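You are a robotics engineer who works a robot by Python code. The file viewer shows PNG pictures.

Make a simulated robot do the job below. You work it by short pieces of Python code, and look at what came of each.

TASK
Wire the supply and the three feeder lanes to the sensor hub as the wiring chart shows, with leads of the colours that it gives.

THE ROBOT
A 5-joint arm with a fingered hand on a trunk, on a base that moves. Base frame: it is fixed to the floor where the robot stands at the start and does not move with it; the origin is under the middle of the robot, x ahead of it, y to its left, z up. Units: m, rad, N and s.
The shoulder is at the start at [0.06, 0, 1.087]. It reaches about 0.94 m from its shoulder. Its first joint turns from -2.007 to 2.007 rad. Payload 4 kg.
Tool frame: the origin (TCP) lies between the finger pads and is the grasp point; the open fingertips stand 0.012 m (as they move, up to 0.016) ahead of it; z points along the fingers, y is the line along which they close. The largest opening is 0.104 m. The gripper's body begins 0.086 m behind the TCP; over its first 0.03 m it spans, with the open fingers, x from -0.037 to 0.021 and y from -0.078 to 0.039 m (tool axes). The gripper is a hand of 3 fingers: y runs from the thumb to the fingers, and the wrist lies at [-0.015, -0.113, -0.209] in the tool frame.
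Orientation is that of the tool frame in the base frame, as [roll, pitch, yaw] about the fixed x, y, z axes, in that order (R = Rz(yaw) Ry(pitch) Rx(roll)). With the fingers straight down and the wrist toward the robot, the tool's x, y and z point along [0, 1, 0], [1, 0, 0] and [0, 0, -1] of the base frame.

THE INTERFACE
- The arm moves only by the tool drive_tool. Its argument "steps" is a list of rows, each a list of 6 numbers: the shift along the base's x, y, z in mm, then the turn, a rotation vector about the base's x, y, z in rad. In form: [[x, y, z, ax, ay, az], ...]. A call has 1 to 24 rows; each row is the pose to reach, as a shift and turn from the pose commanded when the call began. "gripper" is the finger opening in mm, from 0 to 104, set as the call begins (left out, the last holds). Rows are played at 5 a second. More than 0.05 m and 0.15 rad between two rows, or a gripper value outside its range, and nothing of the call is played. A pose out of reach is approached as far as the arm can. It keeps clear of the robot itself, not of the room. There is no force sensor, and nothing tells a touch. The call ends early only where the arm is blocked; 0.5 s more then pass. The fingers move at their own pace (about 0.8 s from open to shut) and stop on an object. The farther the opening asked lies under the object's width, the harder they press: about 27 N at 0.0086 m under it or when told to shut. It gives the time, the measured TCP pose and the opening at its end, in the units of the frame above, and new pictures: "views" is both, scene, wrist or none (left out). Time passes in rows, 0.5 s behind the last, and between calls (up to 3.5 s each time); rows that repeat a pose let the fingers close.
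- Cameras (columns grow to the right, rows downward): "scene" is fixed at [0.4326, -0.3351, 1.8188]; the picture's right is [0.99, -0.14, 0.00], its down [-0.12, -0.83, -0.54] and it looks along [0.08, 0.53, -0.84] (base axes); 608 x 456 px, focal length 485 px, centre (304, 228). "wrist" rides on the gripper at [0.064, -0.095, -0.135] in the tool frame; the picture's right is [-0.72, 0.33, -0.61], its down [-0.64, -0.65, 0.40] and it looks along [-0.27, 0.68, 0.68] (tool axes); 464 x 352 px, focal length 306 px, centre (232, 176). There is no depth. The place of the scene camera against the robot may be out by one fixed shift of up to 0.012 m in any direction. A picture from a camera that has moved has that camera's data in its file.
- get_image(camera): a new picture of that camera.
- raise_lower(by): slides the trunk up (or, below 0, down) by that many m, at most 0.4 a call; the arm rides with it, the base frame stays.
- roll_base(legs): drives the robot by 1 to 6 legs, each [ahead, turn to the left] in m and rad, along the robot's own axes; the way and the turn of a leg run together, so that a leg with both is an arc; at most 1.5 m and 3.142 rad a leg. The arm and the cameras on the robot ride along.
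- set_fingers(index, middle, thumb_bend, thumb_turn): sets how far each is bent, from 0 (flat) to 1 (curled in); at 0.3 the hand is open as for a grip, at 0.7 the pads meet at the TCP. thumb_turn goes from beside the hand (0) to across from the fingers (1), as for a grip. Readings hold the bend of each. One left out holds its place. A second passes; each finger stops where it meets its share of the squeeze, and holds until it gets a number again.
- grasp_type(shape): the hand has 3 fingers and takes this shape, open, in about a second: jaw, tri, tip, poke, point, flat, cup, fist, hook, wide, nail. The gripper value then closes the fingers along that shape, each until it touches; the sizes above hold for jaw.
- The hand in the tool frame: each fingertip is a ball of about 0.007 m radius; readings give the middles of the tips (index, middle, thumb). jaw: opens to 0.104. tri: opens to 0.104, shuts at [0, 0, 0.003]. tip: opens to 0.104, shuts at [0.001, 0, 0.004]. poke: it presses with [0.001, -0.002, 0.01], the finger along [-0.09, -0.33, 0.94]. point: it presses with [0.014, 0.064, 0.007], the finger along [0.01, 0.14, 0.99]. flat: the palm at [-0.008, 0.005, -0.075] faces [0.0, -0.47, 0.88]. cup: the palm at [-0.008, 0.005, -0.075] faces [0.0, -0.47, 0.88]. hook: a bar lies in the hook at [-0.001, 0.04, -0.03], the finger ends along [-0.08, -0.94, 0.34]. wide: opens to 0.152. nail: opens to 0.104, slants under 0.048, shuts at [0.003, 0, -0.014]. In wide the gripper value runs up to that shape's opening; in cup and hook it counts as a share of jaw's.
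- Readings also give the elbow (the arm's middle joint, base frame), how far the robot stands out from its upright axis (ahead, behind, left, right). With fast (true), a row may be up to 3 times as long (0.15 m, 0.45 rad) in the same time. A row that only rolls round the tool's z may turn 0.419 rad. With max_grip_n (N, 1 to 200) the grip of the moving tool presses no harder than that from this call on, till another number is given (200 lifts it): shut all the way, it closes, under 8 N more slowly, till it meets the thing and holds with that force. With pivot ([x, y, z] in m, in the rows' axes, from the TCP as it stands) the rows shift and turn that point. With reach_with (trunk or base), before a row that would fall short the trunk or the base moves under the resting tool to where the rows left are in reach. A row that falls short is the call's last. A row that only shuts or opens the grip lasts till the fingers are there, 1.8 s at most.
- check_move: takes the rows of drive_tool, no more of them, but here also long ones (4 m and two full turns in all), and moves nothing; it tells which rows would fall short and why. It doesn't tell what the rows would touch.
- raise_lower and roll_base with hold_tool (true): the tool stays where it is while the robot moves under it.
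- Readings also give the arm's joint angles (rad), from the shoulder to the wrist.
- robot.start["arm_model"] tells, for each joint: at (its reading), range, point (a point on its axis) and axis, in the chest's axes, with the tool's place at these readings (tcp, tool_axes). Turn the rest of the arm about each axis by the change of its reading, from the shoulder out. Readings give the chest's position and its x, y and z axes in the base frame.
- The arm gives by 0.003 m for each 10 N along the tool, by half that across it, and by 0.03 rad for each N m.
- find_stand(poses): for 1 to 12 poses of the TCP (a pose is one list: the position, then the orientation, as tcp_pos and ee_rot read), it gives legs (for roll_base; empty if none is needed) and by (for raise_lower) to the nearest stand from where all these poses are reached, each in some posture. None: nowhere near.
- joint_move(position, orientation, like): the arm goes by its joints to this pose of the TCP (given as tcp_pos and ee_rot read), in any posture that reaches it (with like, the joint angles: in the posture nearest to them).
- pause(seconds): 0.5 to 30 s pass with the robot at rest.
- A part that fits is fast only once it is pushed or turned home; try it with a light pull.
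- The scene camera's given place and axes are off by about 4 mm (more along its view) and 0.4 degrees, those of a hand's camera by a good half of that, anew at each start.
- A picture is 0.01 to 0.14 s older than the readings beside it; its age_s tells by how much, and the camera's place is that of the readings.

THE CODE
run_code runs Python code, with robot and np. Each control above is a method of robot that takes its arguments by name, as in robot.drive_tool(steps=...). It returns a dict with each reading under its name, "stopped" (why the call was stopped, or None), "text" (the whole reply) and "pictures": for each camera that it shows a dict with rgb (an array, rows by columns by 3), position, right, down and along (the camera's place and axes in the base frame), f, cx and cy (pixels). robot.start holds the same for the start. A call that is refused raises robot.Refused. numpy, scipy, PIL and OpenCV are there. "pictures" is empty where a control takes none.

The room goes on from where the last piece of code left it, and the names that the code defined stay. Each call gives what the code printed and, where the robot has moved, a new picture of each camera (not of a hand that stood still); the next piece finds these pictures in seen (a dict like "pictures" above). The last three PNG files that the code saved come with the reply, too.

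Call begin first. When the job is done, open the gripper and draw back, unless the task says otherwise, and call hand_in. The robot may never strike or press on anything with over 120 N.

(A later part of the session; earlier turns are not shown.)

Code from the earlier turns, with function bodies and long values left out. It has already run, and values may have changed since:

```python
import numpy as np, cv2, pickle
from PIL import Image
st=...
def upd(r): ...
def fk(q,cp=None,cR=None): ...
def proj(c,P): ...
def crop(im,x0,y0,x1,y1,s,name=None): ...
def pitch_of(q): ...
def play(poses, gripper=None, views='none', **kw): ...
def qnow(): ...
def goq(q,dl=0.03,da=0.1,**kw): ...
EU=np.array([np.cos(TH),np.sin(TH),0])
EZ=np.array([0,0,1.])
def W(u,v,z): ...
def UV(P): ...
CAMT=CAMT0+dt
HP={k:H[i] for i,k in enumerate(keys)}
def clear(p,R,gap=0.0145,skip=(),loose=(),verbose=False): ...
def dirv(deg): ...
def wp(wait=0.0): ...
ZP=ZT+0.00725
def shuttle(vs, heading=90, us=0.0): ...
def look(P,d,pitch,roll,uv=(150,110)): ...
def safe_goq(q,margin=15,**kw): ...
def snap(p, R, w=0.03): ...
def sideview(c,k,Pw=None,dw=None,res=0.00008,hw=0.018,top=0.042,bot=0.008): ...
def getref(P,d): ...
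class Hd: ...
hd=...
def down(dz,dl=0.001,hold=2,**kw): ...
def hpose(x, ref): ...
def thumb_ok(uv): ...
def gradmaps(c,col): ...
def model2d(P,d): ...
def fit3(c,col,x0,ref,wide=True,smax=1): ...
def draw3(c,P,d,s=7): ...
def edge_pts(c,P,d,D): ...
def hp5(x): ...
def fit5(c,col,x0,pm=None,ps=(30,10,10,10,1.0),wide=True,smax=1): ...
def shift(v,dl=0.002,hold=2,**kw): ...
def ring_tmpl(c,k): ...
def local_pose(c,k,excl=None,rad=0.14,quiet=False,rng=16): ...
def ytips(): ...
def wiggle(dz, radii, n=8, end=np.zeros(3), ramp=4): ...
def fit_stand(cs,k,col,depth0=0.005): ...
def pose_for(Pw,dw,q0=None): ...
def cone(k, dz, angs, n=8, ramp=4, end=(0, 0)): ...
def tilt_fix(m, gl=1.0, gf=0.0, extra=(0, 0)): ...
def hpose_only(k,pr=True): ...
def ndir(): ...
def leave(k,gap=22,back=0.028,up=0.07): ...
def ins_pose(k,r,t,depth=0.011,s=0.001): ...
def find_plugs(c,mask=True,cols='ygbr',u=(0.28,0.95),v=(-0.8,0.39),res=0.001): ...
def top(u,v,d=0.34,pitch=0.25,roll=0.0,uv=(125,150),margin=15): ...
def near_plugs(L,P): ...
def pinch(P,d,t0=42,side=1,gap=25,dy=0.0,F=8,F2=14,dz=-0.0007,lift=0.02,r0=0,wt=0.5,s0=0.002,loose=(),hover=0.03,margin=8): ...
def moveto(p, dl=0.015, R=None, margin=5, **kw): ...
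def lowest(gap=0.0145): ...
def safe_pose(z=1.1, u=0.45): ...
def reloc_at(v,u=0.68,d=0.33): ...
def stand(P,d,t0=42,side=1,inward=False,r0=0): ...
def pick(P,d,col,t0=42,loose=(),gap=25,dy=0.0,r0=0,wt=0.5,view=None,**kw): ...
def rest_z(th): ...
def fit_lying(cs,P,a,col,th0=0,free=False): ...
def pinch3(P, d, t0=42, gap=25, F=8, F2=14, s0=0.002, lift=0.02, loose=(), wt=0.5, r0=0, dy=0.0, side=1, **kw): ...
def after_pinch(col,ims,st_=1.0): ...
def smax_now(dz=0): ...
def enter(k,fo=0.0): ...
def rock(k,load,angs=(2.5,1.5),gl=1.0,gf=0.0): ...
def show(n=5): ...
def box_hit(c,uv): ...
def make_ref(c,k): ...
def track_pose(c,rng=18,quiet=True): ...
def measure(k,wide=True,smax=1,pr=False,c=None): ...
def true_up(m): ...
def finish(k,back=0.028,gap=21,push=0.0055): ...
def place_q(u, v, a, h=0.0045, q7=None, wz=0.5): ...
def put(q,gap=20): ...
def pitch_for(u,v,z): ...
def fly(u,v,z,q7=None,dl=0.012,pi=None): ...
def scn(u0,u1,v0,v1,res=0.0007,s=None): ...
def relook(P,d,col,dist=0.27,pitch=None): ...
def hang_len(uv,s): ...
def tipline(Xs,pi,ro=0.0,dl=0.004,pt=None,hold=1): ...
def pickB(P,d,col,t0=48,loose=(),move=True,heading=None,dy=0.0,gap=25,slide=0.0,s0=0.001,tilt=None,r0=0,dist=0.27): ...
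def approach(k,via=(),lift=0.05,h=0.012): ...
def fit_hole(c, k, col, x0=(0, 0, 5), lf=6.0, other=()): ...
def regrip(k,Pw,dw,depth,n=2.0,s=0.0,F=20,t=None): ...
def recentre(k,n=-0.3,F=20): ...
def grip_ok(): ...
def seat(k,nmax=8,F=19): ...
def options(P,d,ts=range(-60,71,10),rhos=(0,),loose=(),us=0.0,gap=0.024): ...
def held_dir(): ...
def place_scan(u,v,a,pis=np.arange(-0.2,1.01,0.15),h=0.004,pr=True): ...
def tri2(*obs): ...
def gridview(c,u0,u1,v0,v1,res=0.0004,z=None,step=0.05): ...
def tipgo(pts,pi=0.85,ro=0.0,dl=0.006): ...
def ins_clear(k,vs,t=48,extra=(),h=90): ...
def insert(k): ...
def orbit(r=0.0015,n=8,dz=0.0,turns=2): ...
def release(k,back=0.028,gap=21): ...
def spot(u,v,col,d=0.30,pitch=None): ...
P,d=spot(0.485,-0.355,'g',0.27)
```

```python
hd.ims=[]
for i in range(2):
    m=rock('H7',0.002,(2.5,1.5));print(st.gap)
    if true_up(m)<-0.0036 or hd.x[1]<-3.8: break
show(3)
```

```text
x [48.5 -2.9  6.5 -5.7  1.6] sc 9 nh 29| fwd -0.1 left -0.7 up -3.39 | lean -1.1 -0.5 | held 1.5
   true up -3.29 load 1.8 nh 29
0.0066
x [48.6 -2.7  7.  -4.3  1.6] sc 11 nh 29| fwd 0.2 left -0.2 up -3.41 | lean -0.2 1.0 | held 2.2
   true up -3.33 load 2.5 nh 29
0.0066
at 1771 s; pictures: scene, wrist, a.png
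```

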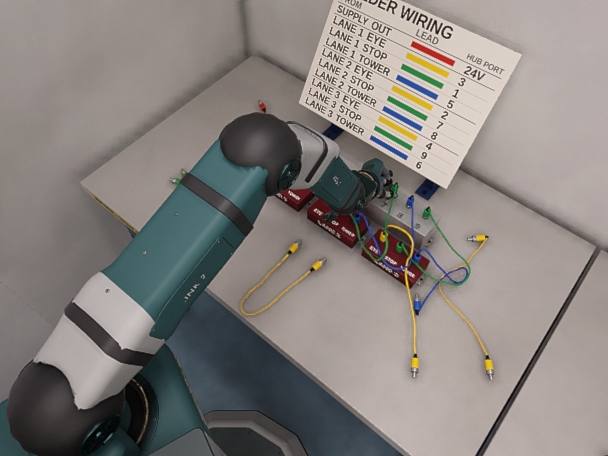

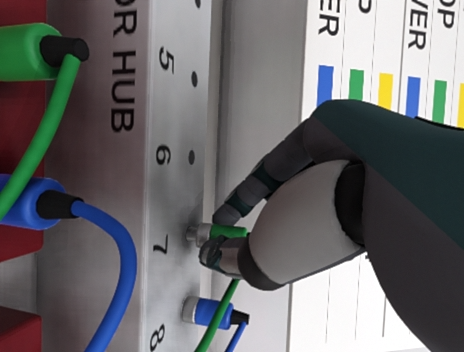

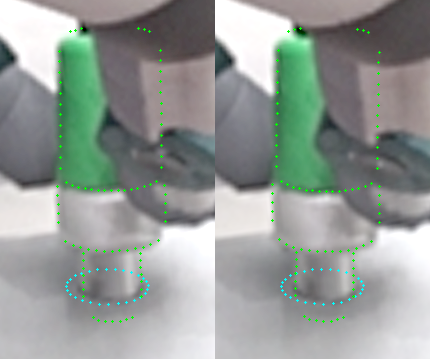

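```python
hd.ims=[];recentre('H7');ims=list(hd.ims)
ok=hd.sc>11 and seat('H7');print(ok);ims+=hd.ims[-1:]
if ok: ok=finish('H7');print(ok);hd.ims=ims+hd.ims[-2:]
show(6)
```

```text
in hole: top leans fwd 5.7 left -2.0 depth 4.7 off -0.1 sc 24
x [49.1  1.4  0.9 -2.7 -0.1] sc 17 nh 30| fwd -1.8 left -0.2 up -4.09 | lean -6.9 -0.3 | held -0.4
x [49.1  1.5  0.8 -2.4  0. ] sc 17 nh 30| fwd -1.0 left -0.4 up -4.16 | lean -1.1 -2.0 | held -0.4
x [49.3  0.8  2.  -1.5 -0. ] sc 12 nh 30| fwd 0.2 left -0.0 up -5.54 | lean -0.2 0.7 | held 2.0
   true up -5.43 load 2.4 nh 30
x [49.1  0.7  2.6 -1.4  0. ] sc 14 nh 30| fwd 0.1 left 0.5 up -6.41 | lean -0.2 0.2 | held 3.0
   true up -6.33 load 3.5 nh 30
x [49.3  0.4  2.8 -2.6 -0. ] sc 11 nh 30| fwd 0.0 left -0.2 up -6.95 | lean -0.6 -1.1 | held 3.8
   true up -6.86 load 4.2 nh 30
x [48.9  0.6  2.9 -3.5 -0. ] sc 11 nh 30| fwd -0.2 left -0.3 up -8.02 | lean -1.4 -0.6 | held 3.4
   true up -7.93 load 3.9 nh 30
x [48.8  0.6  3.  -4.1 -0.1] sc 17 nh 30| fwd -0.5 left -0.6 up -9.04 | lean -1.9 -0.5 | held 3.4
   true up -9.01 load 3.8 nh 30
x [48.9  0.7  3.4 -4.9 -0.2] sc 13 nh 29| fwd -1.0 left -0.8 up -9.64 | lean -2.4 -0.5 | held 3.6
   true up -9.73 load 4.0 nh 29
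x [49.1  0.5  3.6 -4.3 -0. ] sc 11 nh 29| fwd -0.6 left -0.4 up -10.30 | lean -1.6 0.5 | held 3.7
   true up -10.31 load 4.2 nh 29
True
x [49.1  0.6  3.8 -3.7 -0. ] sc 11 nh 29| fwd -0.4 left -0.2 up -10.36 | lean -1.3 0.7 | held 4.7
x [49.2  1.   1.8 -3.4 -0.1] sc 11 nh 30| fwd -1.2 left -0.5 up -10.20 | lean -1.6 0.8 | held -1.3
home -10.36, under pull -10.50 (pull 0.8 mm)
x [49.2  0.6  2.5 -2.5  0. ] sc 15 nh 29| fwd -0.1 left -0.5 up -10.05 | lean -0.8 1.5 | held 3.0
NOT HOME
False
at 1817 s; pictures: scene, wrist, a.png
```

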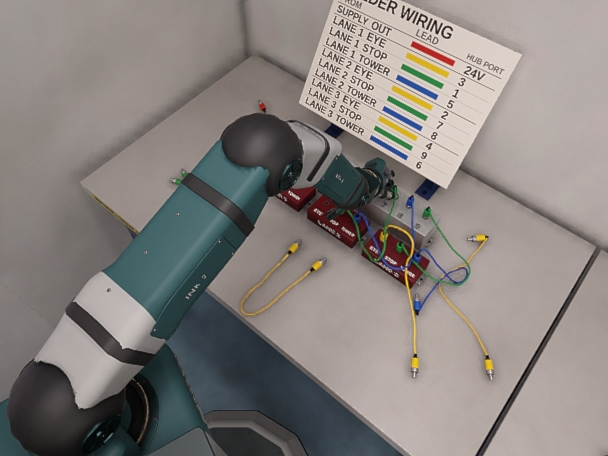

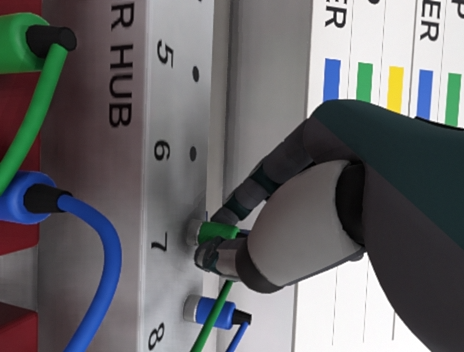

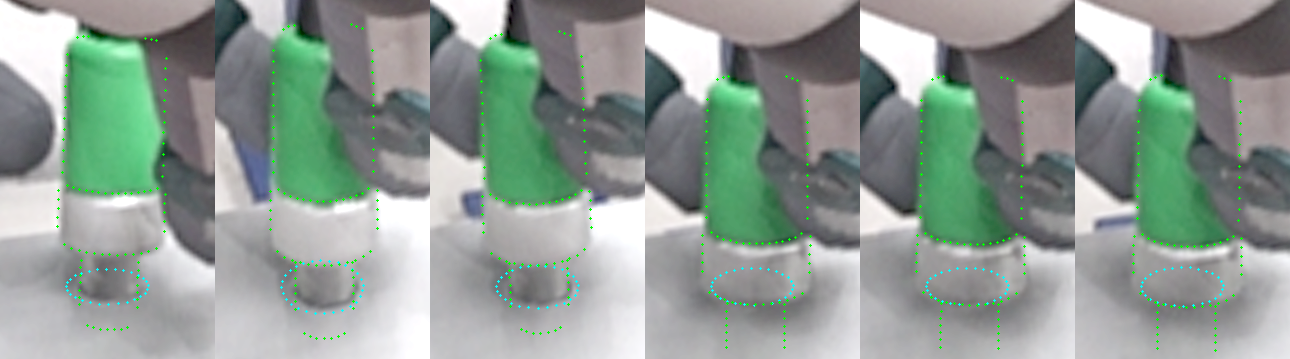

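```python
src='''
def confirm(k):
    hd.ims=[];recentre(k,F=24);U=[]
    for i in range(3):
        m=rock(k,0.0045+0.001*i,(2.0,1.2));U.append(true_up(m))
        if i and abs(U[-1]-U[-2])<0.00025: break
    shift((hd.bias[2]-hd.b0+0.003)*EZ,dl=0.0015);m=measure(k,True,0.018);u2=true_up(m);pull=hd.b0-hd.bias[2];hd.ims.append(m['im'])
    shift(-(pull+0.005)*EZ,dl=0.002);m=measure(k,True,0.018);u3=true_up(m)
    print(np.round(np.array(U)*1e3,2),'under pull %.2f (%.1f) after %.2f'%(u2*1e3,pull*1e3,u3*1e3))
    return U[-1]<-0.0099 and abs(U[-1]-U[-2])<0.0003 and u2<U[-1]+0.0007
'''
open('lib43.py','w').write(src);exec(src)
ok=confirm('H7');print(ok)
if ok: release('H7')
show(5)
```

```text
in hole: top leans fwd 0.3 left -1.9 depth 10.3 off -0.2 sc 19
x [49.3 -1.   0.1 -1.7  0.4] sc 11 nh 30| fwd -0.3 left -0.4 up -10.29 | lean -0.9 0.4 | held 0.0
x [49.3 -0.8 -0.  -0.4  0.4] sc 11 nh 30| fwd 0.2 left -0.4 up -10.30 | lean -0.1 -0.0 | held 0.2
x [49.3 -1.3  1.1 -1.8  0.4] sc 10 nh 30| fwd 0.3 left -0.4 up -10.69 | lean -0.5 -1.3 | held 4.0
   true up -10.47 load 4.0 nh 30
x [49.4 -1.3  1.7 -2.5  0.4] sc 10 nh 29| fwd 0.4 left -0.3 up -10.75 | lean -0.6 -0.5 | held 5.8
   true up -10.49 load 5.8 nh 29
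x [49.5 -1.   0.4 -2.   0.4] sc 11 nh 30| fwd -0.1 left -0.3 up -10.53 | lean -0.6 -0.3 | held -1.4
x [49.6 -1.4  1.4 -1.7  0.6] sc 12 nh 30| fwd 1.1 left -0.1 up -10.47 | lean -0.1 -0.0 | held 4.1
[-10.47 -10.49] under pull -10.50 (1.4) after -10.01
True
at 1840 s; pictures: scene, wrist, a.png
```

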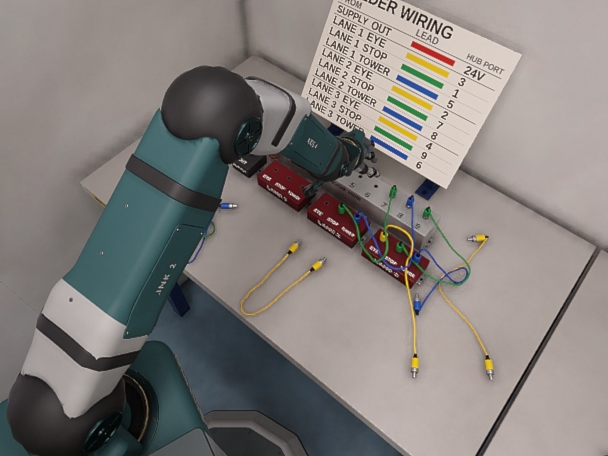

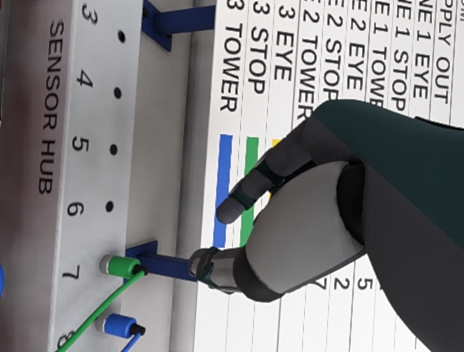

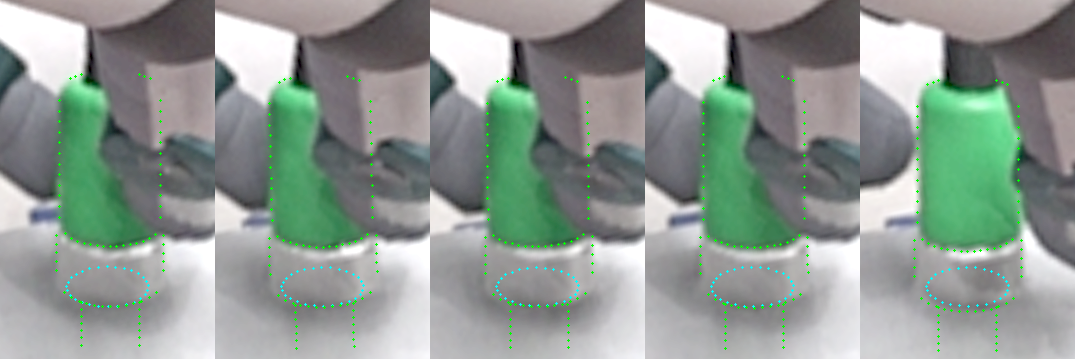

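```python
src='''
def lowview(k,d=0.19,el=9,mind=12):
    out=[]
    for pi in np.arange(1.0,1.9,0.1):
        for ro in np.arange(-1.8,1.3,0.3):
            for uv in ((60,120),(60,230),(120,60)):
                q,e=look(HP[k],d,pi,ro,uv=uv)
                if e>0.001: continue
                p,R=fk(q);C=p+R@CAMT;v=C-HP[k];E=np.degrees(np.arcsin(v[2]/d));cl=clear(p,R,0.025)[0]
                if cl[0]>mind and 3<E<el+6: out.append((abs(E-el),E,q,cl,UV(C),uv))
    out.sort(key=lambda o:o[0])
    for o in out[:5]: print('el %.1f'%o[1],np.round(o[2],2),o[3],np.round(o[4],3),o[5])
    return out
'''
open('lib44.py','w').write(src);exec(src)
O=lowview('H8',0.21,8,15)
```

```text
el 7.9 [ 1.31  1.25  1.74 -1.55 -0.6 ] (47.7, 'thumb', 'plug3S') [ 0.528 -0.266  0.955] (60, 230)
el 8.7 [ 1.4   1.22  1.76 -1.44 -0.6 ] (34.2, 'thumb', 'plug3T') [ 0.522 -0.309  0.957] (60, 120)
el 7.2 [ 1.4   1.19  1.74 -1.3  -0.9 ] (34.4, 'thumb', 'plug3T') [ 0.522 -0.335  0.952] (120, 60)
el 6.7 [ 1.26  1.25  1.74 -1.56 -1.8 ] (53.6, 'palm', 'plug2T') [ 0.522 -0.334  0.95 ] (120, 60)
el 6.4 [ 1.13  1.22  1.71 -1.19 -1.8 ] (20.2, 'palm', 'plug2S') [ 0.526 -0.271  0.949] (60, 230)
at 1840 s; pictures: none, as the robot has not moved
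```

```python
q=O[0][2];p,R=fk(q);qa,e=snap(p+0.06*EZ-0.05*EU,R);safe_goq(qa,dl=0.03,da=0.1);safe_goq(q,dl=0.01);c=wp(0.5)
ims=[sideview(c,k,HP[k]+0.018*EZ,-EZ,res=0.00012,hw=0.018,top=0.045,bot=0.012) for k in ('H7','H8','H9')]
Image.fromarray(np.hstack(ims)).save('a.png')
```

```text
at 1845 s; pictures: scene, wrist, a.png
```

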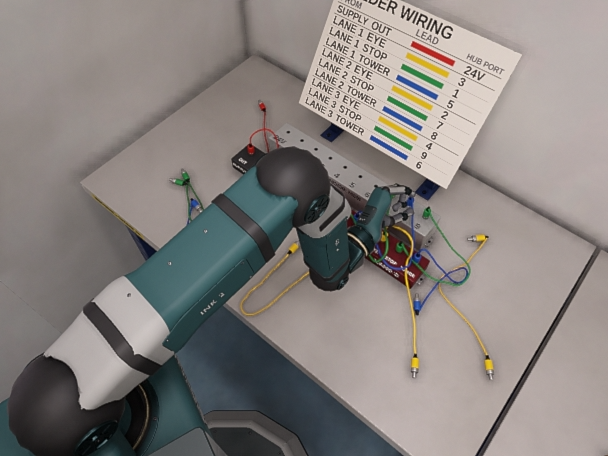

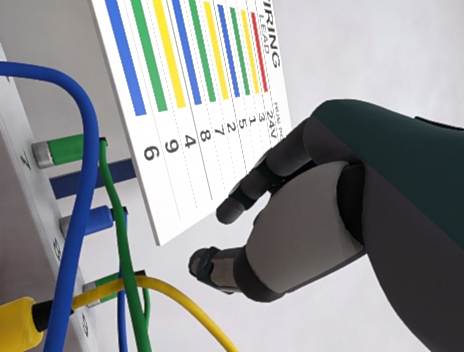

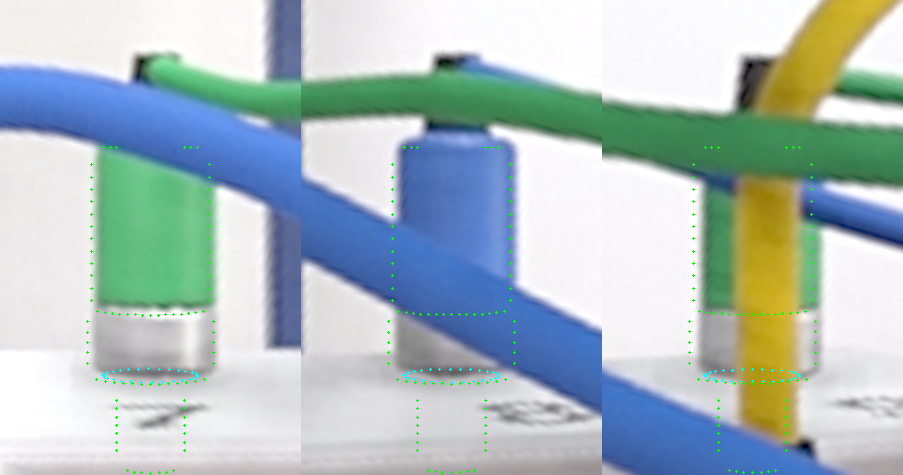

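```python
safe_goq(qa,dl=0.02);safe_pose();shuttle(-0.45,90);reloc_at(-0.17)
q,e=look(W(0.63,-0.39,0.93),0.27,0.35,0.0,uv=(130,130));safe_goq(q,dl=0.04,da=0.13);c=wp(0.5)
Image.fromarray(crop(c['rgb'],0,0,330,300,3)).save('a.png')
q,e=look(W(0.63,-0.37,0.93),0.24,0.9,0.0,uv=(130,130));safe_goq(q,dl=0.04,da=0.13);c2=wp(0.5)
Image.fromarray(crop(c2['rgb'],0,0,330,300,3)).save('b.png')
```

```text
shoulder [ 0.0009 -0.452   1.2869] heading 90.0
reloc holes [['H3', 'H4', 'H5', 'H6', '1S', '1T', '2E']] shift UV [-0.331   0.2135 -0.6673] rot [-1.5707 -0.9086  2.6356] cost 1.7
at 1859 s; pictures: scene, wrist, a.png, b.png
```

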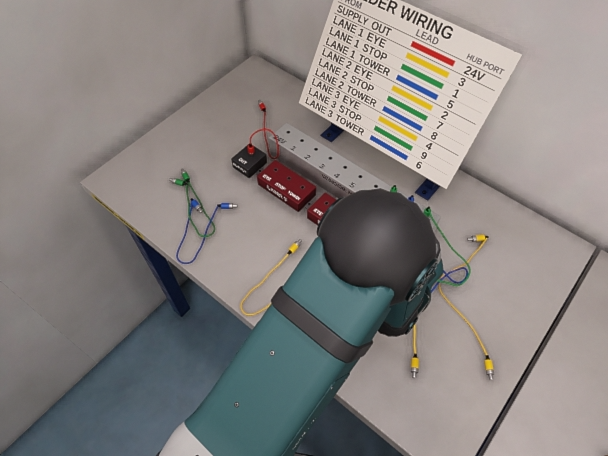

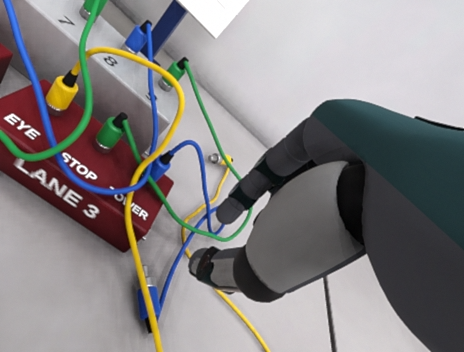

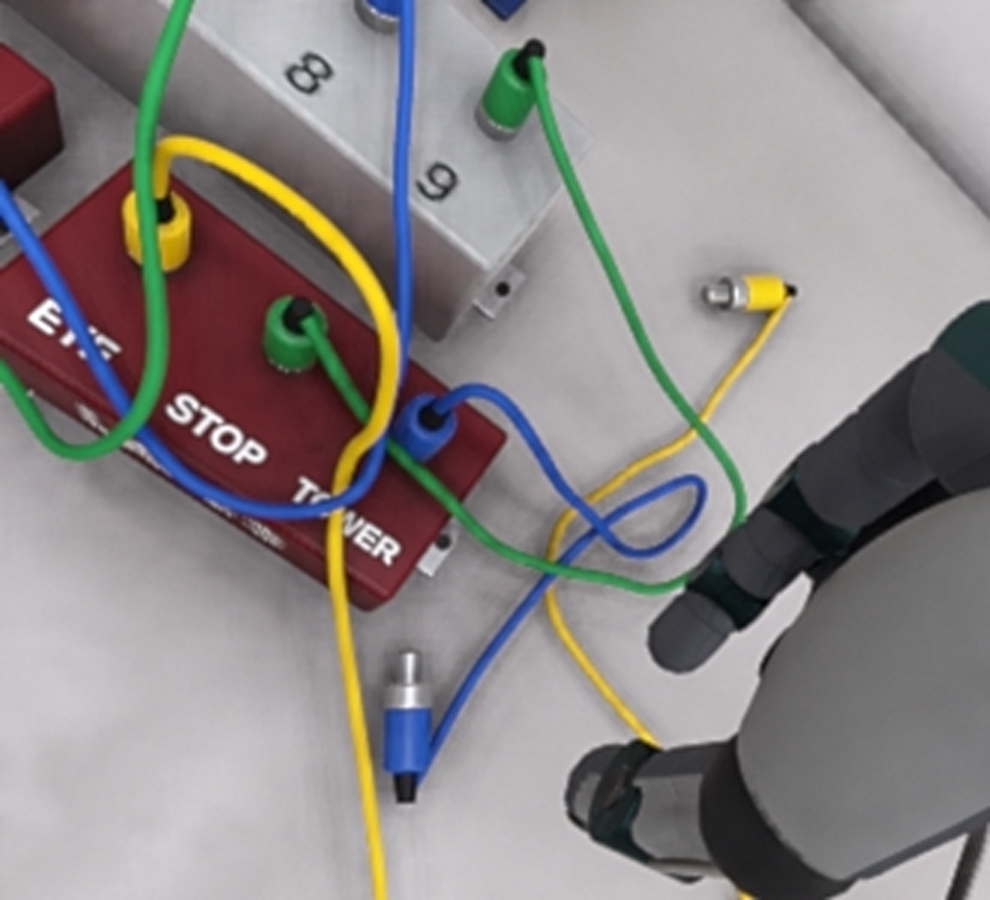

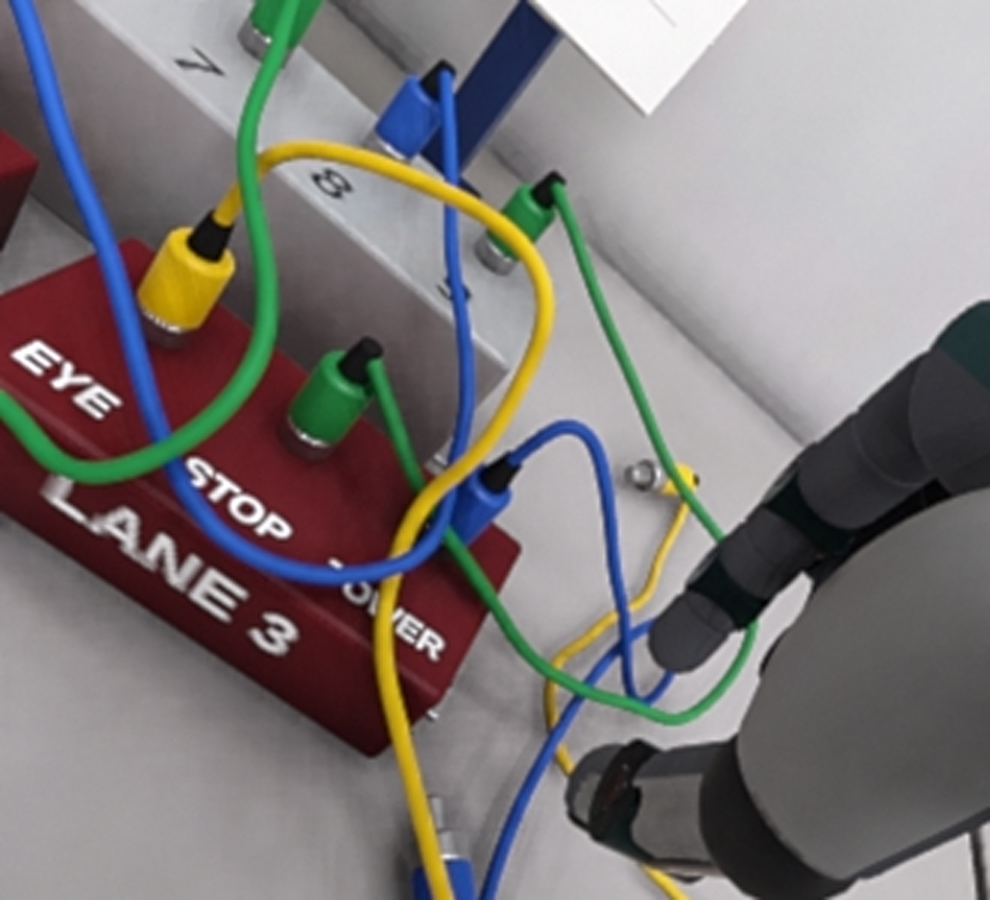

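```python
P,d=spot(0.455,-0.525,'y',0.27);options(P,d,ts=range(-70,11,10))
```

```text
0 y U 0.5438 V -0.6391 ang -143.1 err 0.12
1 y U 0.4534 V -0.5252 ang -150.6 err 0.12
side -1 t -70 rho 0 r -9 vs -0.491 [ 1.73  1.53  2.05 -1.74  1.36] [(-0.9, 'mid', 'table'), (2.1, 'palm', 'table')]
side -1 t -60 rho 0 r -12 vs -0.473 [ 1.77  1.42  2.13 -1.57  1.24] [(5.3, 'mid', 'table'), (6.1, 'fing', 'table')]
side -1 t -50 rho 0 r -15 vs -0.445 [ 1.83  1.3   2.17 -1.37  1.1 ] [(7.8, 'fing', 'table'), (10.0, 'thumb', 'table')]
side -1 t -40 rho 0 r -20 vs -0.401 [ 1.66  1.2   2.17 -1.14  0.95] [(9.2, 'fing', 'table'), (12.4, 'thumb', 'table')]
side -1 t -30 rho 0 r -27 vs -0.335 [ 1.66  1.12  2.1  -0.89  0.76] [(10.2, 'fing', 'table'), (14.3, 'thumb', 'table')]
side -1 t -20 rho 0 r -36 vs -0.234 [ 1.66  1.09  1.93 -0.6   0.54] [(11.0, 'fing', 'table'), (15.7, 'thumb', 'table')]
side -1 t -10 rho 0 r -48 vs -0.065 [ 1.66  1.2   1.47 -0.2   0.28] [(11.3, 'fing', 'table'), (16.6, 'thumb', 'table')]
at 1862 s; pictures: scene, wrist
```

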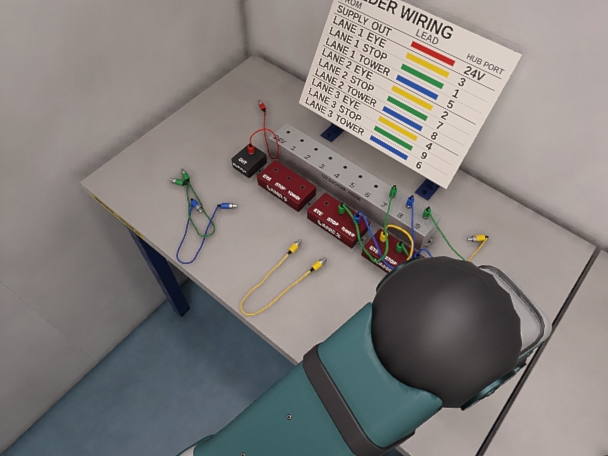

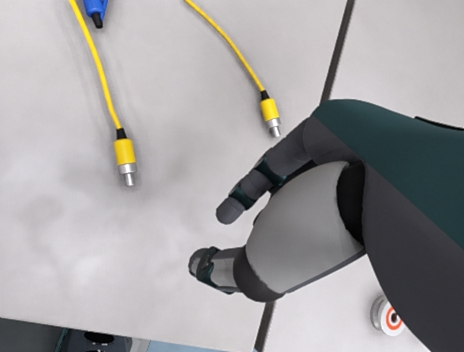

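```python
ims=pinch(P,d,t0=-50,side=-1,gap=25,wt=0.1,F2=18,s0=0)
hd.dt=st.CR.T@d;Image.fromarray(np.hstack(ims)).save('a.png');assert st.gap>0.006
fly(0.50,-0.46,0.97,dl=0.010,pi=0.6);fly(0.52,-0.41,1.02,dl=0.010,pi=0.1);print(st.gap)
qP=place_scan(0.455,-0.335,60,pis=[-0.3,-0.15,0,0.15,0.3]);print(np.round(qP,2),np.round(qnow(),2))
```

```text
t,rho [-51.6  -0. ] q [ 1.82  1.32  2.17 -1.4   1.13] e 0.0000 [(-0.7, 'tips', 'table'), (7.5, 'fing', 'table'), (9.6, 'thumb', 'table')]
closed gap 8.1 held up 1.3 1.2 [ 0.0002  0.0108  0.004   0.001  -0.0123  0.0029]
lifted gap 9.5 [ 0.0012  0.0108  0.0034  0.0006 -0.0117  0.0026]
0.0069
pi -0.30 q7 -1.90 ang 66 tilt -28 centre up 12.8 plug gap 8.6 [(4.0, 'tips', 'table'), (9.8, 'fing', 'table')]
pi -0.15 q7 -1.85 ang 68 tilt -33 centre up 13.9 plug gap 8.1 [(4.0, 'tips', 'table'), (9.0, 'fing', 'table')]
pi 0.00 q7 -1.75 ang 67 tilt -39 centre up 14.6 plug gap 7.3 [(4.0, 'tips', 'table'), (8.2, 'fing', 'table')]
pi 0.15 q7 -1.65 ang 66 tilt -45 centre up 14.6 plug gap 5.7 [(4.0, 'tips', 'table'), (7.8, 'fing', 'table')]
pi 0.30 q7 -1.55 ang 67 tilt -52 centre up 14.0 plug gap 3.5 [(4.0, 'tips', 'table'), (7.6, 'fing', 'table')]
[ 1.23  1.15  1.45  0.84 -1.9 ] [1.57 0.73 1.77 0.55 1.13]
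at 1877 s; pictures: scene, wrist, a.png
```

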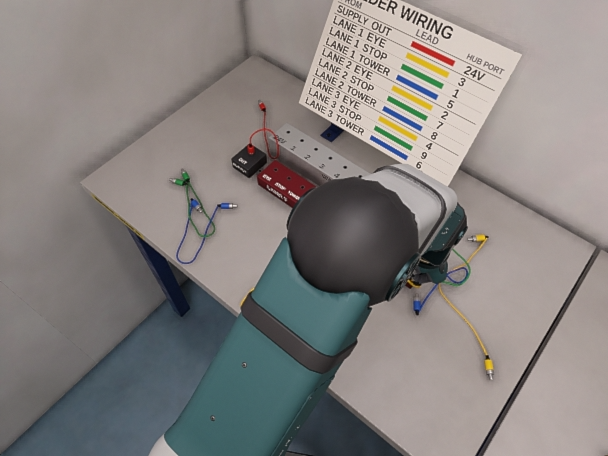

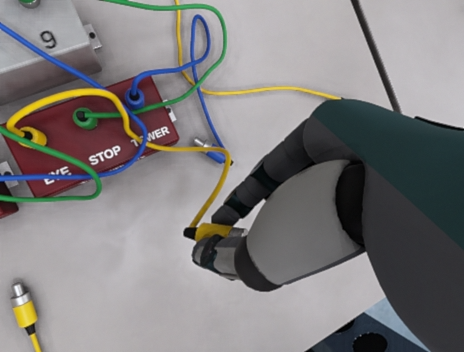

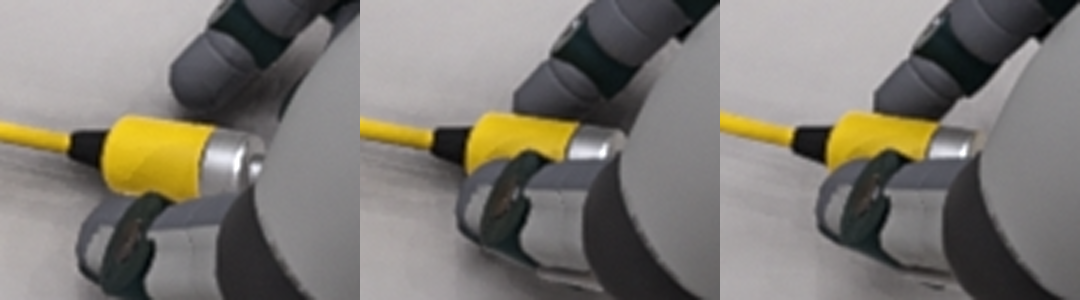

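```python
qP=place_scan(0.46,-0.34,52,pis=[-0.2],pr=True)
fly(0.52,-0.40,1.03,dl=0.010,pi=-0.1,q7=qP[4]);c0=wp()
fly(0.47,-0.35,0.94,dl=0.008,pi=pitch_of(qP),q7=qP[4]);c1=wp();print(st.gap)
Image.fromarray(np.hstack([c0['rgb'],c1['rgb']])).save('a.png')
```

```text
pi -0.20 q7 -1.70 ang 58 tilt -30 centre up 14.0 plug gap 9.2 [(4.0, 'tips', 'table'), (8.8, 'fing', 'table')]
0.0082
at 1889 s; pictures: scene, wrist, a.png
```

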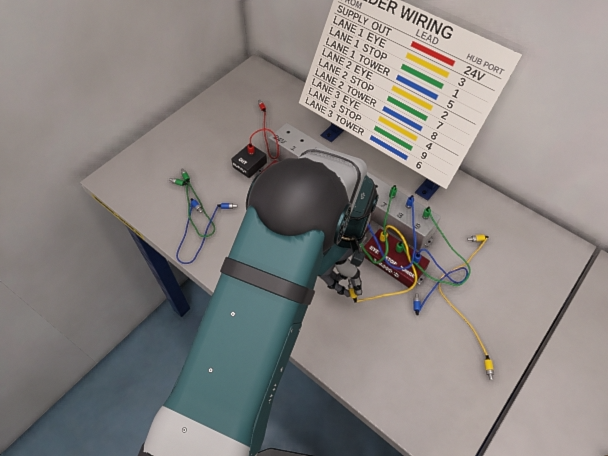

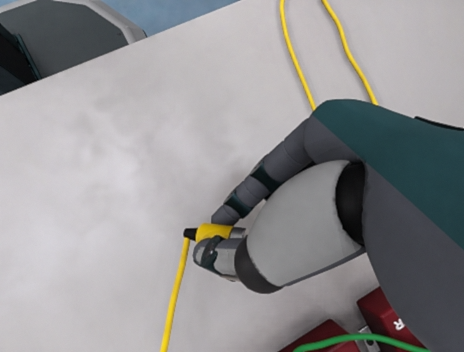

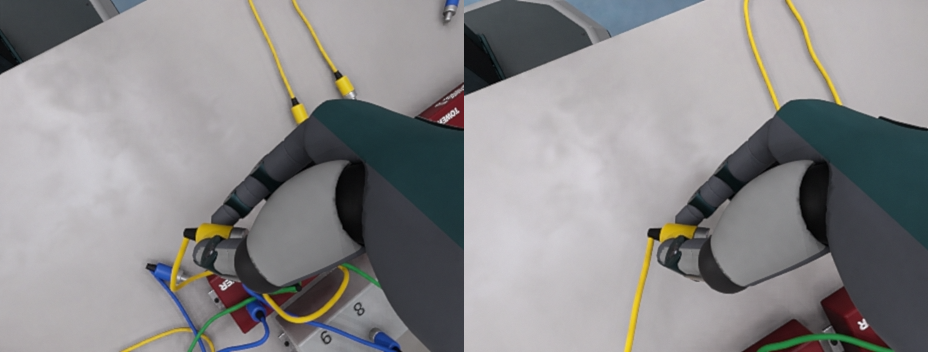

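```python
qP=place_scan(0.448,-0.33,52,pis=[-0.2],h=0.003,pr=True)
put(qP);hd.dt=None
c=top(0.52,-0.40,0.32,0.2);F=find_plugs(c,cols='yb');Image.fromarray(gridview(c,0.40,0.70,-0.55,-0.2)).save('a.png')
```

```text
pi -0.20 q7 -1.70 ang 59 tilt -30 centre up 13.0 plug gap 8.2 [(3.0, 'tips', 'table'), (7.8, 'fing', 'table')]
0 y U 0.7989 V -0.4809 ang 126.6 err 0.16
1 b U 0.5606 V -0.4611 ang 34.0 err 0.22
at 1900 s; pictures: scene, wrist, a.png
```

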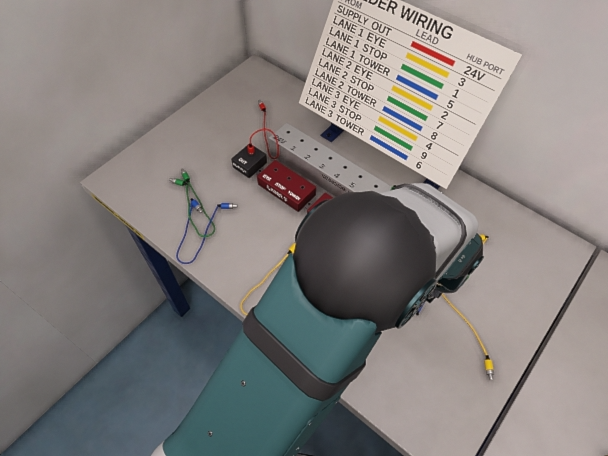

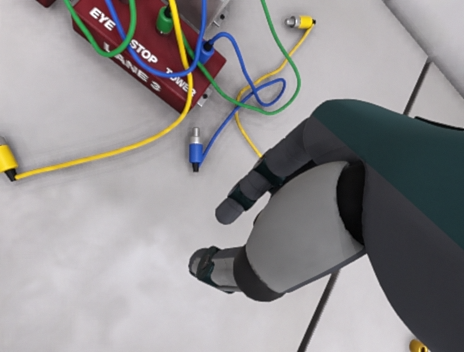

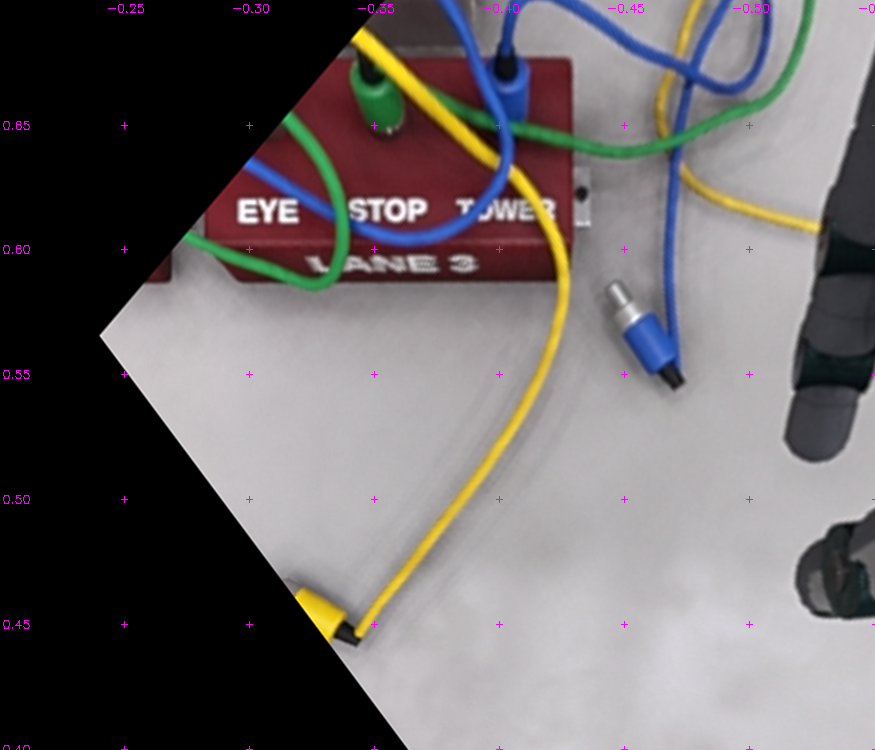

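```python
hd.rv=-0.15
pickB(F[1][1],F[1][2],'b')
```

```text
r -11 stand -0.388
shoulder [ 0.0006 -0.3875  1.2861] heading 90.2
reloc holes [['H3', 'H4', 'H5', 'H6', '1S', '1T', '2E']] shift UV [-0.6891 -1.3113 -0.5631] rot [ 2.3397  2.5595 -4.6543] cost 4.9
relook U 0.5621 V -0.4609 ang 32.0 tilt -2.7 err 0.20
two views [-0.4 -0.2  1.7] ang 31.7 tilt -0.0 err 0.20
t,rho [52.3 -1.2] q [ 1.77  1.3   1.89 -1.09  1.15] e 0.0000 [(-0.8, 'tips', 'table'), (6.8, 'fing', 'table'), (9.2, 'mid', 'table')]
closed gap 3.6 held up 3.5 3.9 [ 0.0013  0.01    0.0046  0.0003 -0.0154  0.0026]
lifted gap 2.0 [ 0.0022  0.004   0.0043  0.0003 -0.0112  0.0033]
in hand [53.  -5.9  4.  -1.4 -2.4] sc 4 prior t 52.3 y -2.3
at 1921 s; pictures: scene, wrist, a.png
```

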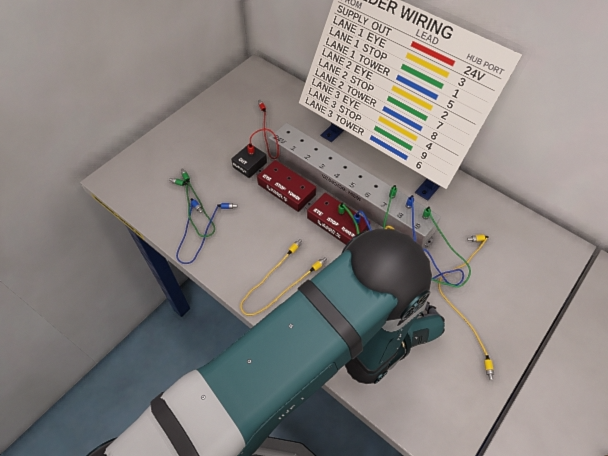

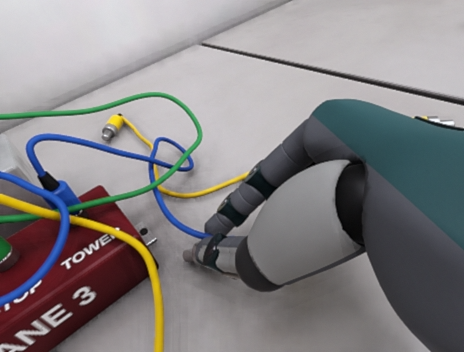

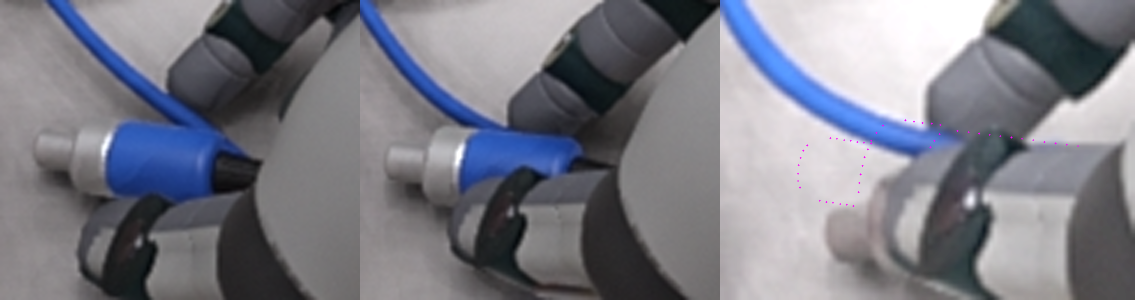

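```python
play([(st.Cp,st.CR)]*4,gripper=25);moveto(st.Cp+0.06*EZ,dl=0.01,margin=-5)
P,d=spot(0.562,-0.461,'b',0.24);Image.fromarray(gridview(hd.ct,0.50,0.68,-0.55,-0.38,res=0.00025)).save('a.png')
```

```text
0 b U 0.5582 V -0.4564 ang 18.6 err 0.23
at 1928 s; pictures: scene, wrist, a.png
```

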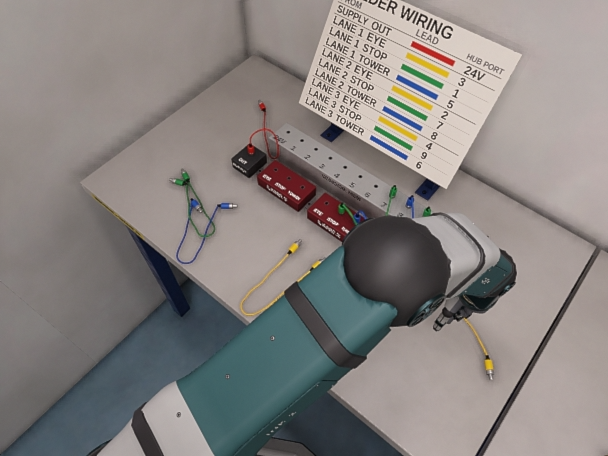

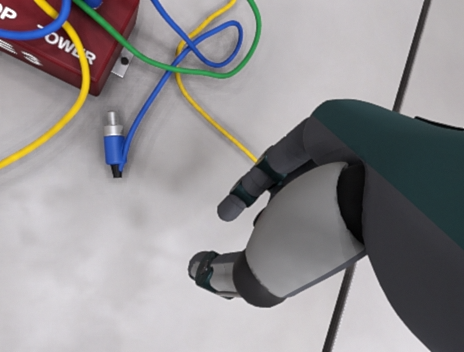

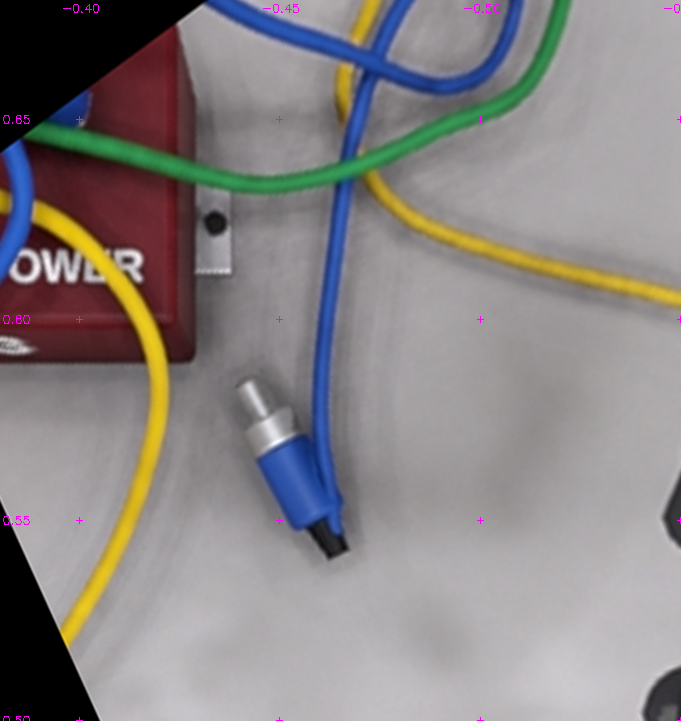

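```python
P0,d0=W(0.5595,-0.4545,ZP),dirv(27)
r=upd(robot.grasp_type(shape='poke'));TIP=np.array([0.0022,0.0012,0.003])
tipgo([(0.588,-0.4545,0.98)],pi=1.05,dl=0.02);tipgo([(0.588,-0.4545,0.885)],pi=1.05,dl=0.01);c0=wp(0.5);print(st.tips[0],st.err)
Image.fromarray(crop(c0['rgb'],120,150,300,330,4)).save('a.png')
X=st.Cp+st.CR@st.tips[0];print(UV(X),proj(c0,X),proj(c0,X*[1,1,0]+ZP*EZ))
```

```text
[ 0.0022 -0.0004  0.0027] [ 1.8648  0.8263 -1.0862 -1.4686 -5.219   1.4298]
[ 0.5864 -0.4543  0.8846] [215.2473 235.2901] [195.2276 251.9099]
at 1935 s; pictures: scene, wrist, a.png
```

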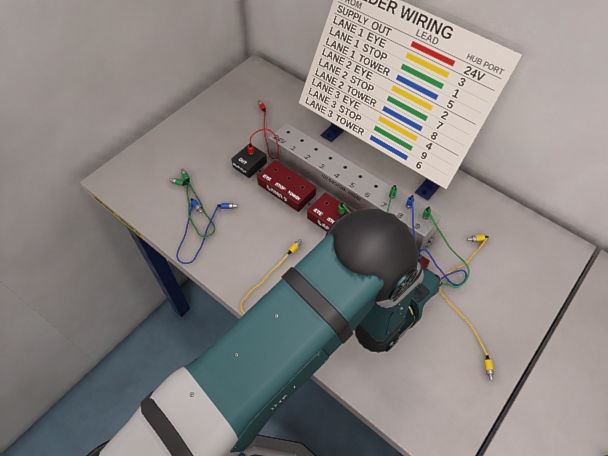

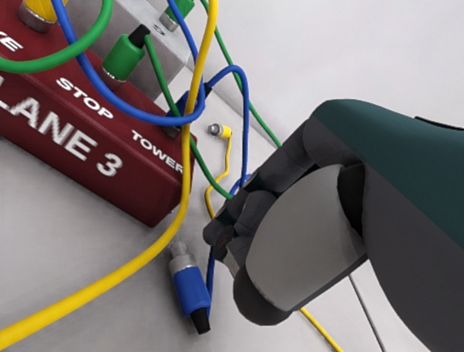

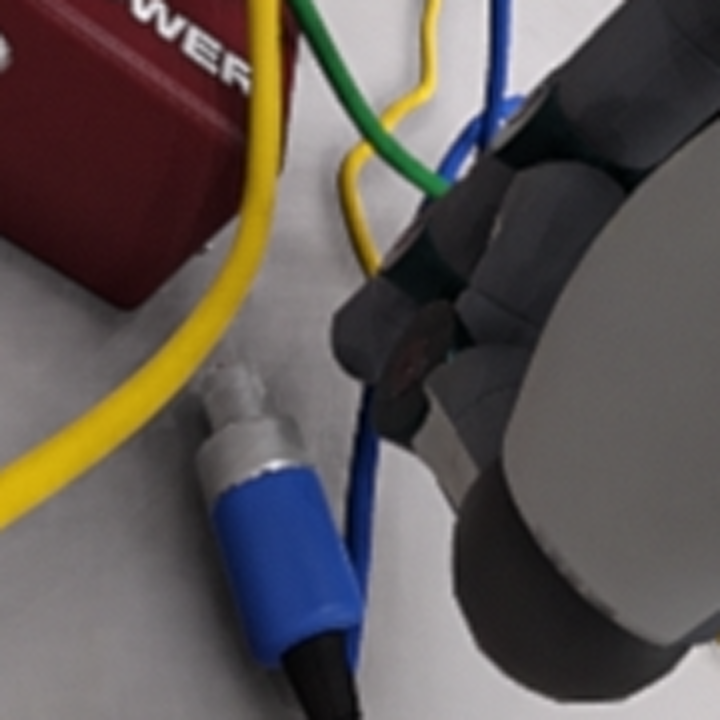

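```python
tipgo([(0.5875,-0.454,0.8688)],pi=1.05,dl=0.004);c0=wp()
tipgo([(0.579,-0.443,0.8688),(0.571,-0.4365,0.8688)],pi=1.05,dl=0.002);c1=wp()
tipgo([(0.576,-0.441,0.872),(0.576,-0.443,0.97)],pi=1.05,dl=0.008)
r=upd(robot.grasp_type(shape='tip'));play([(st.Cp,st.CR)]*2,gripper=25)
P,d=spot(0.555,-0.455,'b',0.24);Image.fromarray(gridview(hd.ct,0.50,0.68,-0.55,-0.38,res=0.00025)).save('a.png')
```

```text
0 b U 0.5489 V -0.4517 ang 64.2 err 0.16
at 1948 s; pictures: scene, wrist, a.png
```

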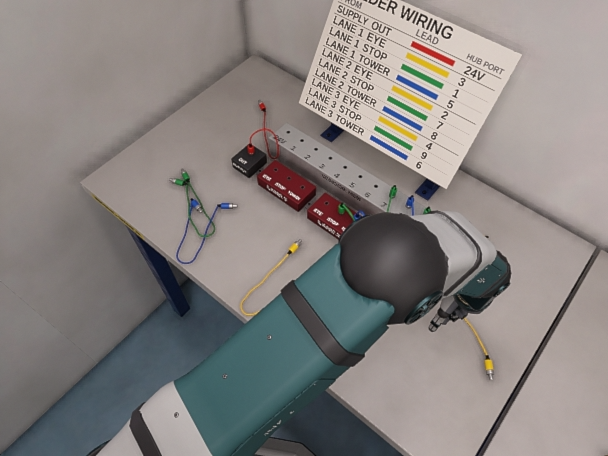

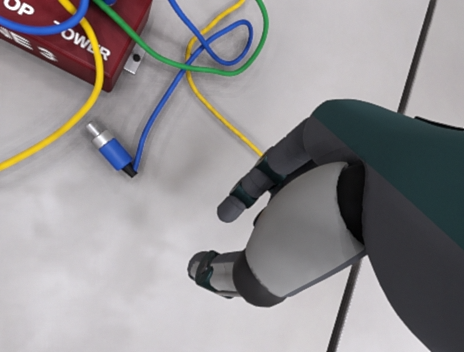

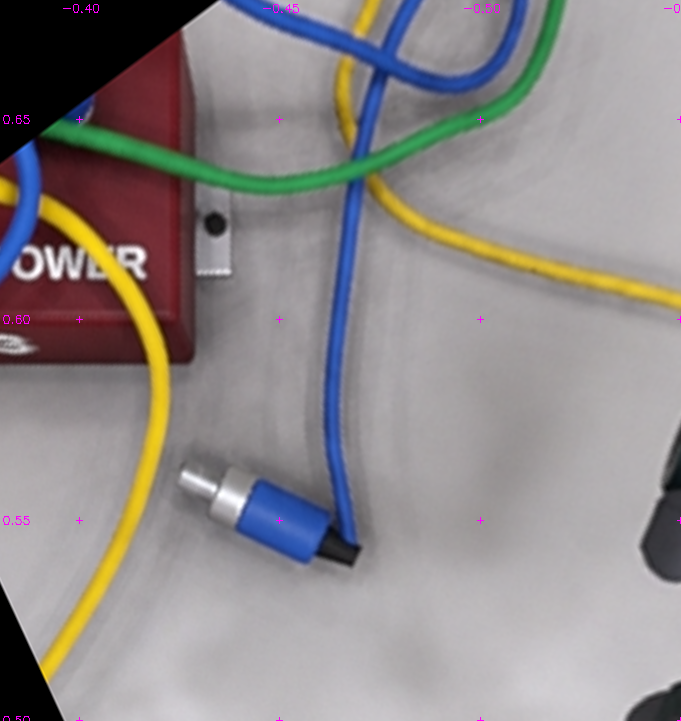

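```python
hd.rv=-0.2
pickB(P,d,'b',slide=0.010,s0=0.003,gap=25)
```

```text
r 19 stand -0.681
shoulder [ 0.0003 -0.6807  1.2857] heading 89.8
reloc holes [['H3', 'H4', 'H5', 'H6', '1T', '2E']] shift UV [ 0.2772  0.4425 -0.5907] rot [-2.0274  1.5213  0.0792] cost 1.6
relook U 0.5487 V -0.4513 ang 64.1 tilt -0.9 err 0.16
two views [-0.2 -0.2  1.8] ang 64.5 tilt -2.3 err 0.16
t,rho [47.8  0.1] q [ 1.24  1.27  1.8  -0.94  1.07] e 0.0000 [(-0.7, 'tips', 'table'), (8.1, 'fing', 'table'), (10.5, 'thumb', 'table')]
closed gap 7.7 held up 1.9 1.7 [ 0.001   0.0123  0.0033  0.0019 -0.0118  0.0025]
lifted gap 7.9 [ 0.001   0.0123  0.0033 -0.0002 -0.0114  0.0038]
in hand [49.1 -4.  10.9  1.3  2.1] sc 16 prior t 47.8 y 1.8
at 1972 s; pictures: scene, wrist, a.png
```

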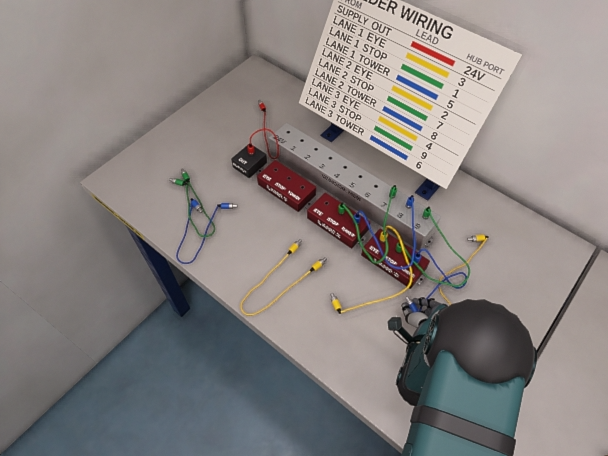

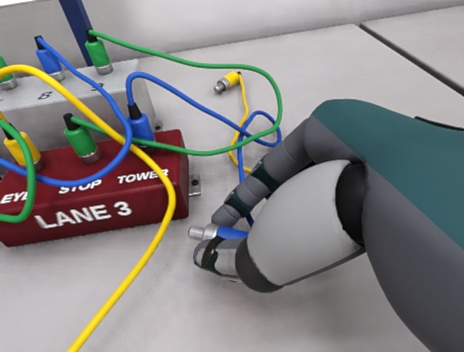

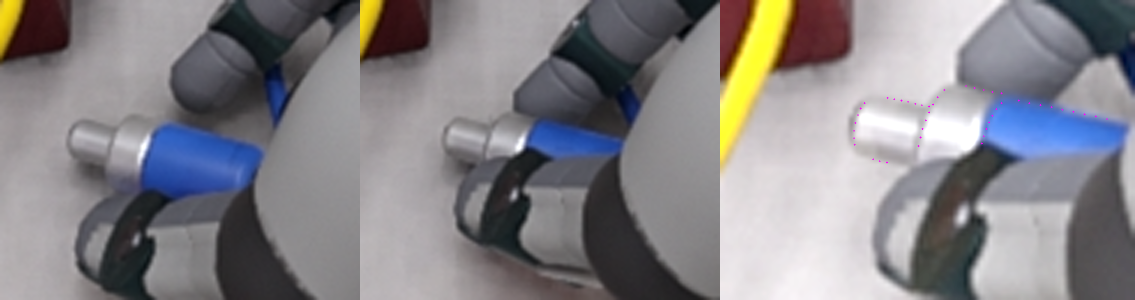

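```python
hd.dt=hd.d.copy()
qP=place_scan(0.492,-0.432,72,pis=[0.85,0.95],h=0.0015);print(np.round(qP,2))
p,R=fk(qP);moveto(p+0.012*EZ,dl=0.005,R=(pitch_of(qP),qP[4]),margin=2);c0=wp();goq(qP,dl=0.004);print(st.gap)
play([(st.Cp,st.CR)]*4,gripper=25);moveto(st.Cp+0.07*EZ,dl=0.010,margin=-5);hd.dt=None
P,d=spot(0.50,-0.44,'b',0.27);Image.fromarray(gridview(hd.ct,0.42,0.72,-0.55,-0.33,res=0.0004)).save('a.png')
```

```text
pi 0.85 q7 1.00 ang 70 tilt 10 centre up 4.1 plug gap 1.0 [(2.7, 'tips', 'table'), (11.8, 'fing', 'table')]
pi 0.95 q7 1.00 ang 69 tilt 6 centre up 2.9 plug gap 1.0 [(2.5, 'tips', 'table'), (12.0, 'fing', 'table')]
[ 1.17  1.21  1.95 -0.97  1.  ]
0.0079
0 b U 0.5070 V -0.4392 ang 135.0 err 0.11
at 1983 s; pictures: scene, wrist, a.png
```

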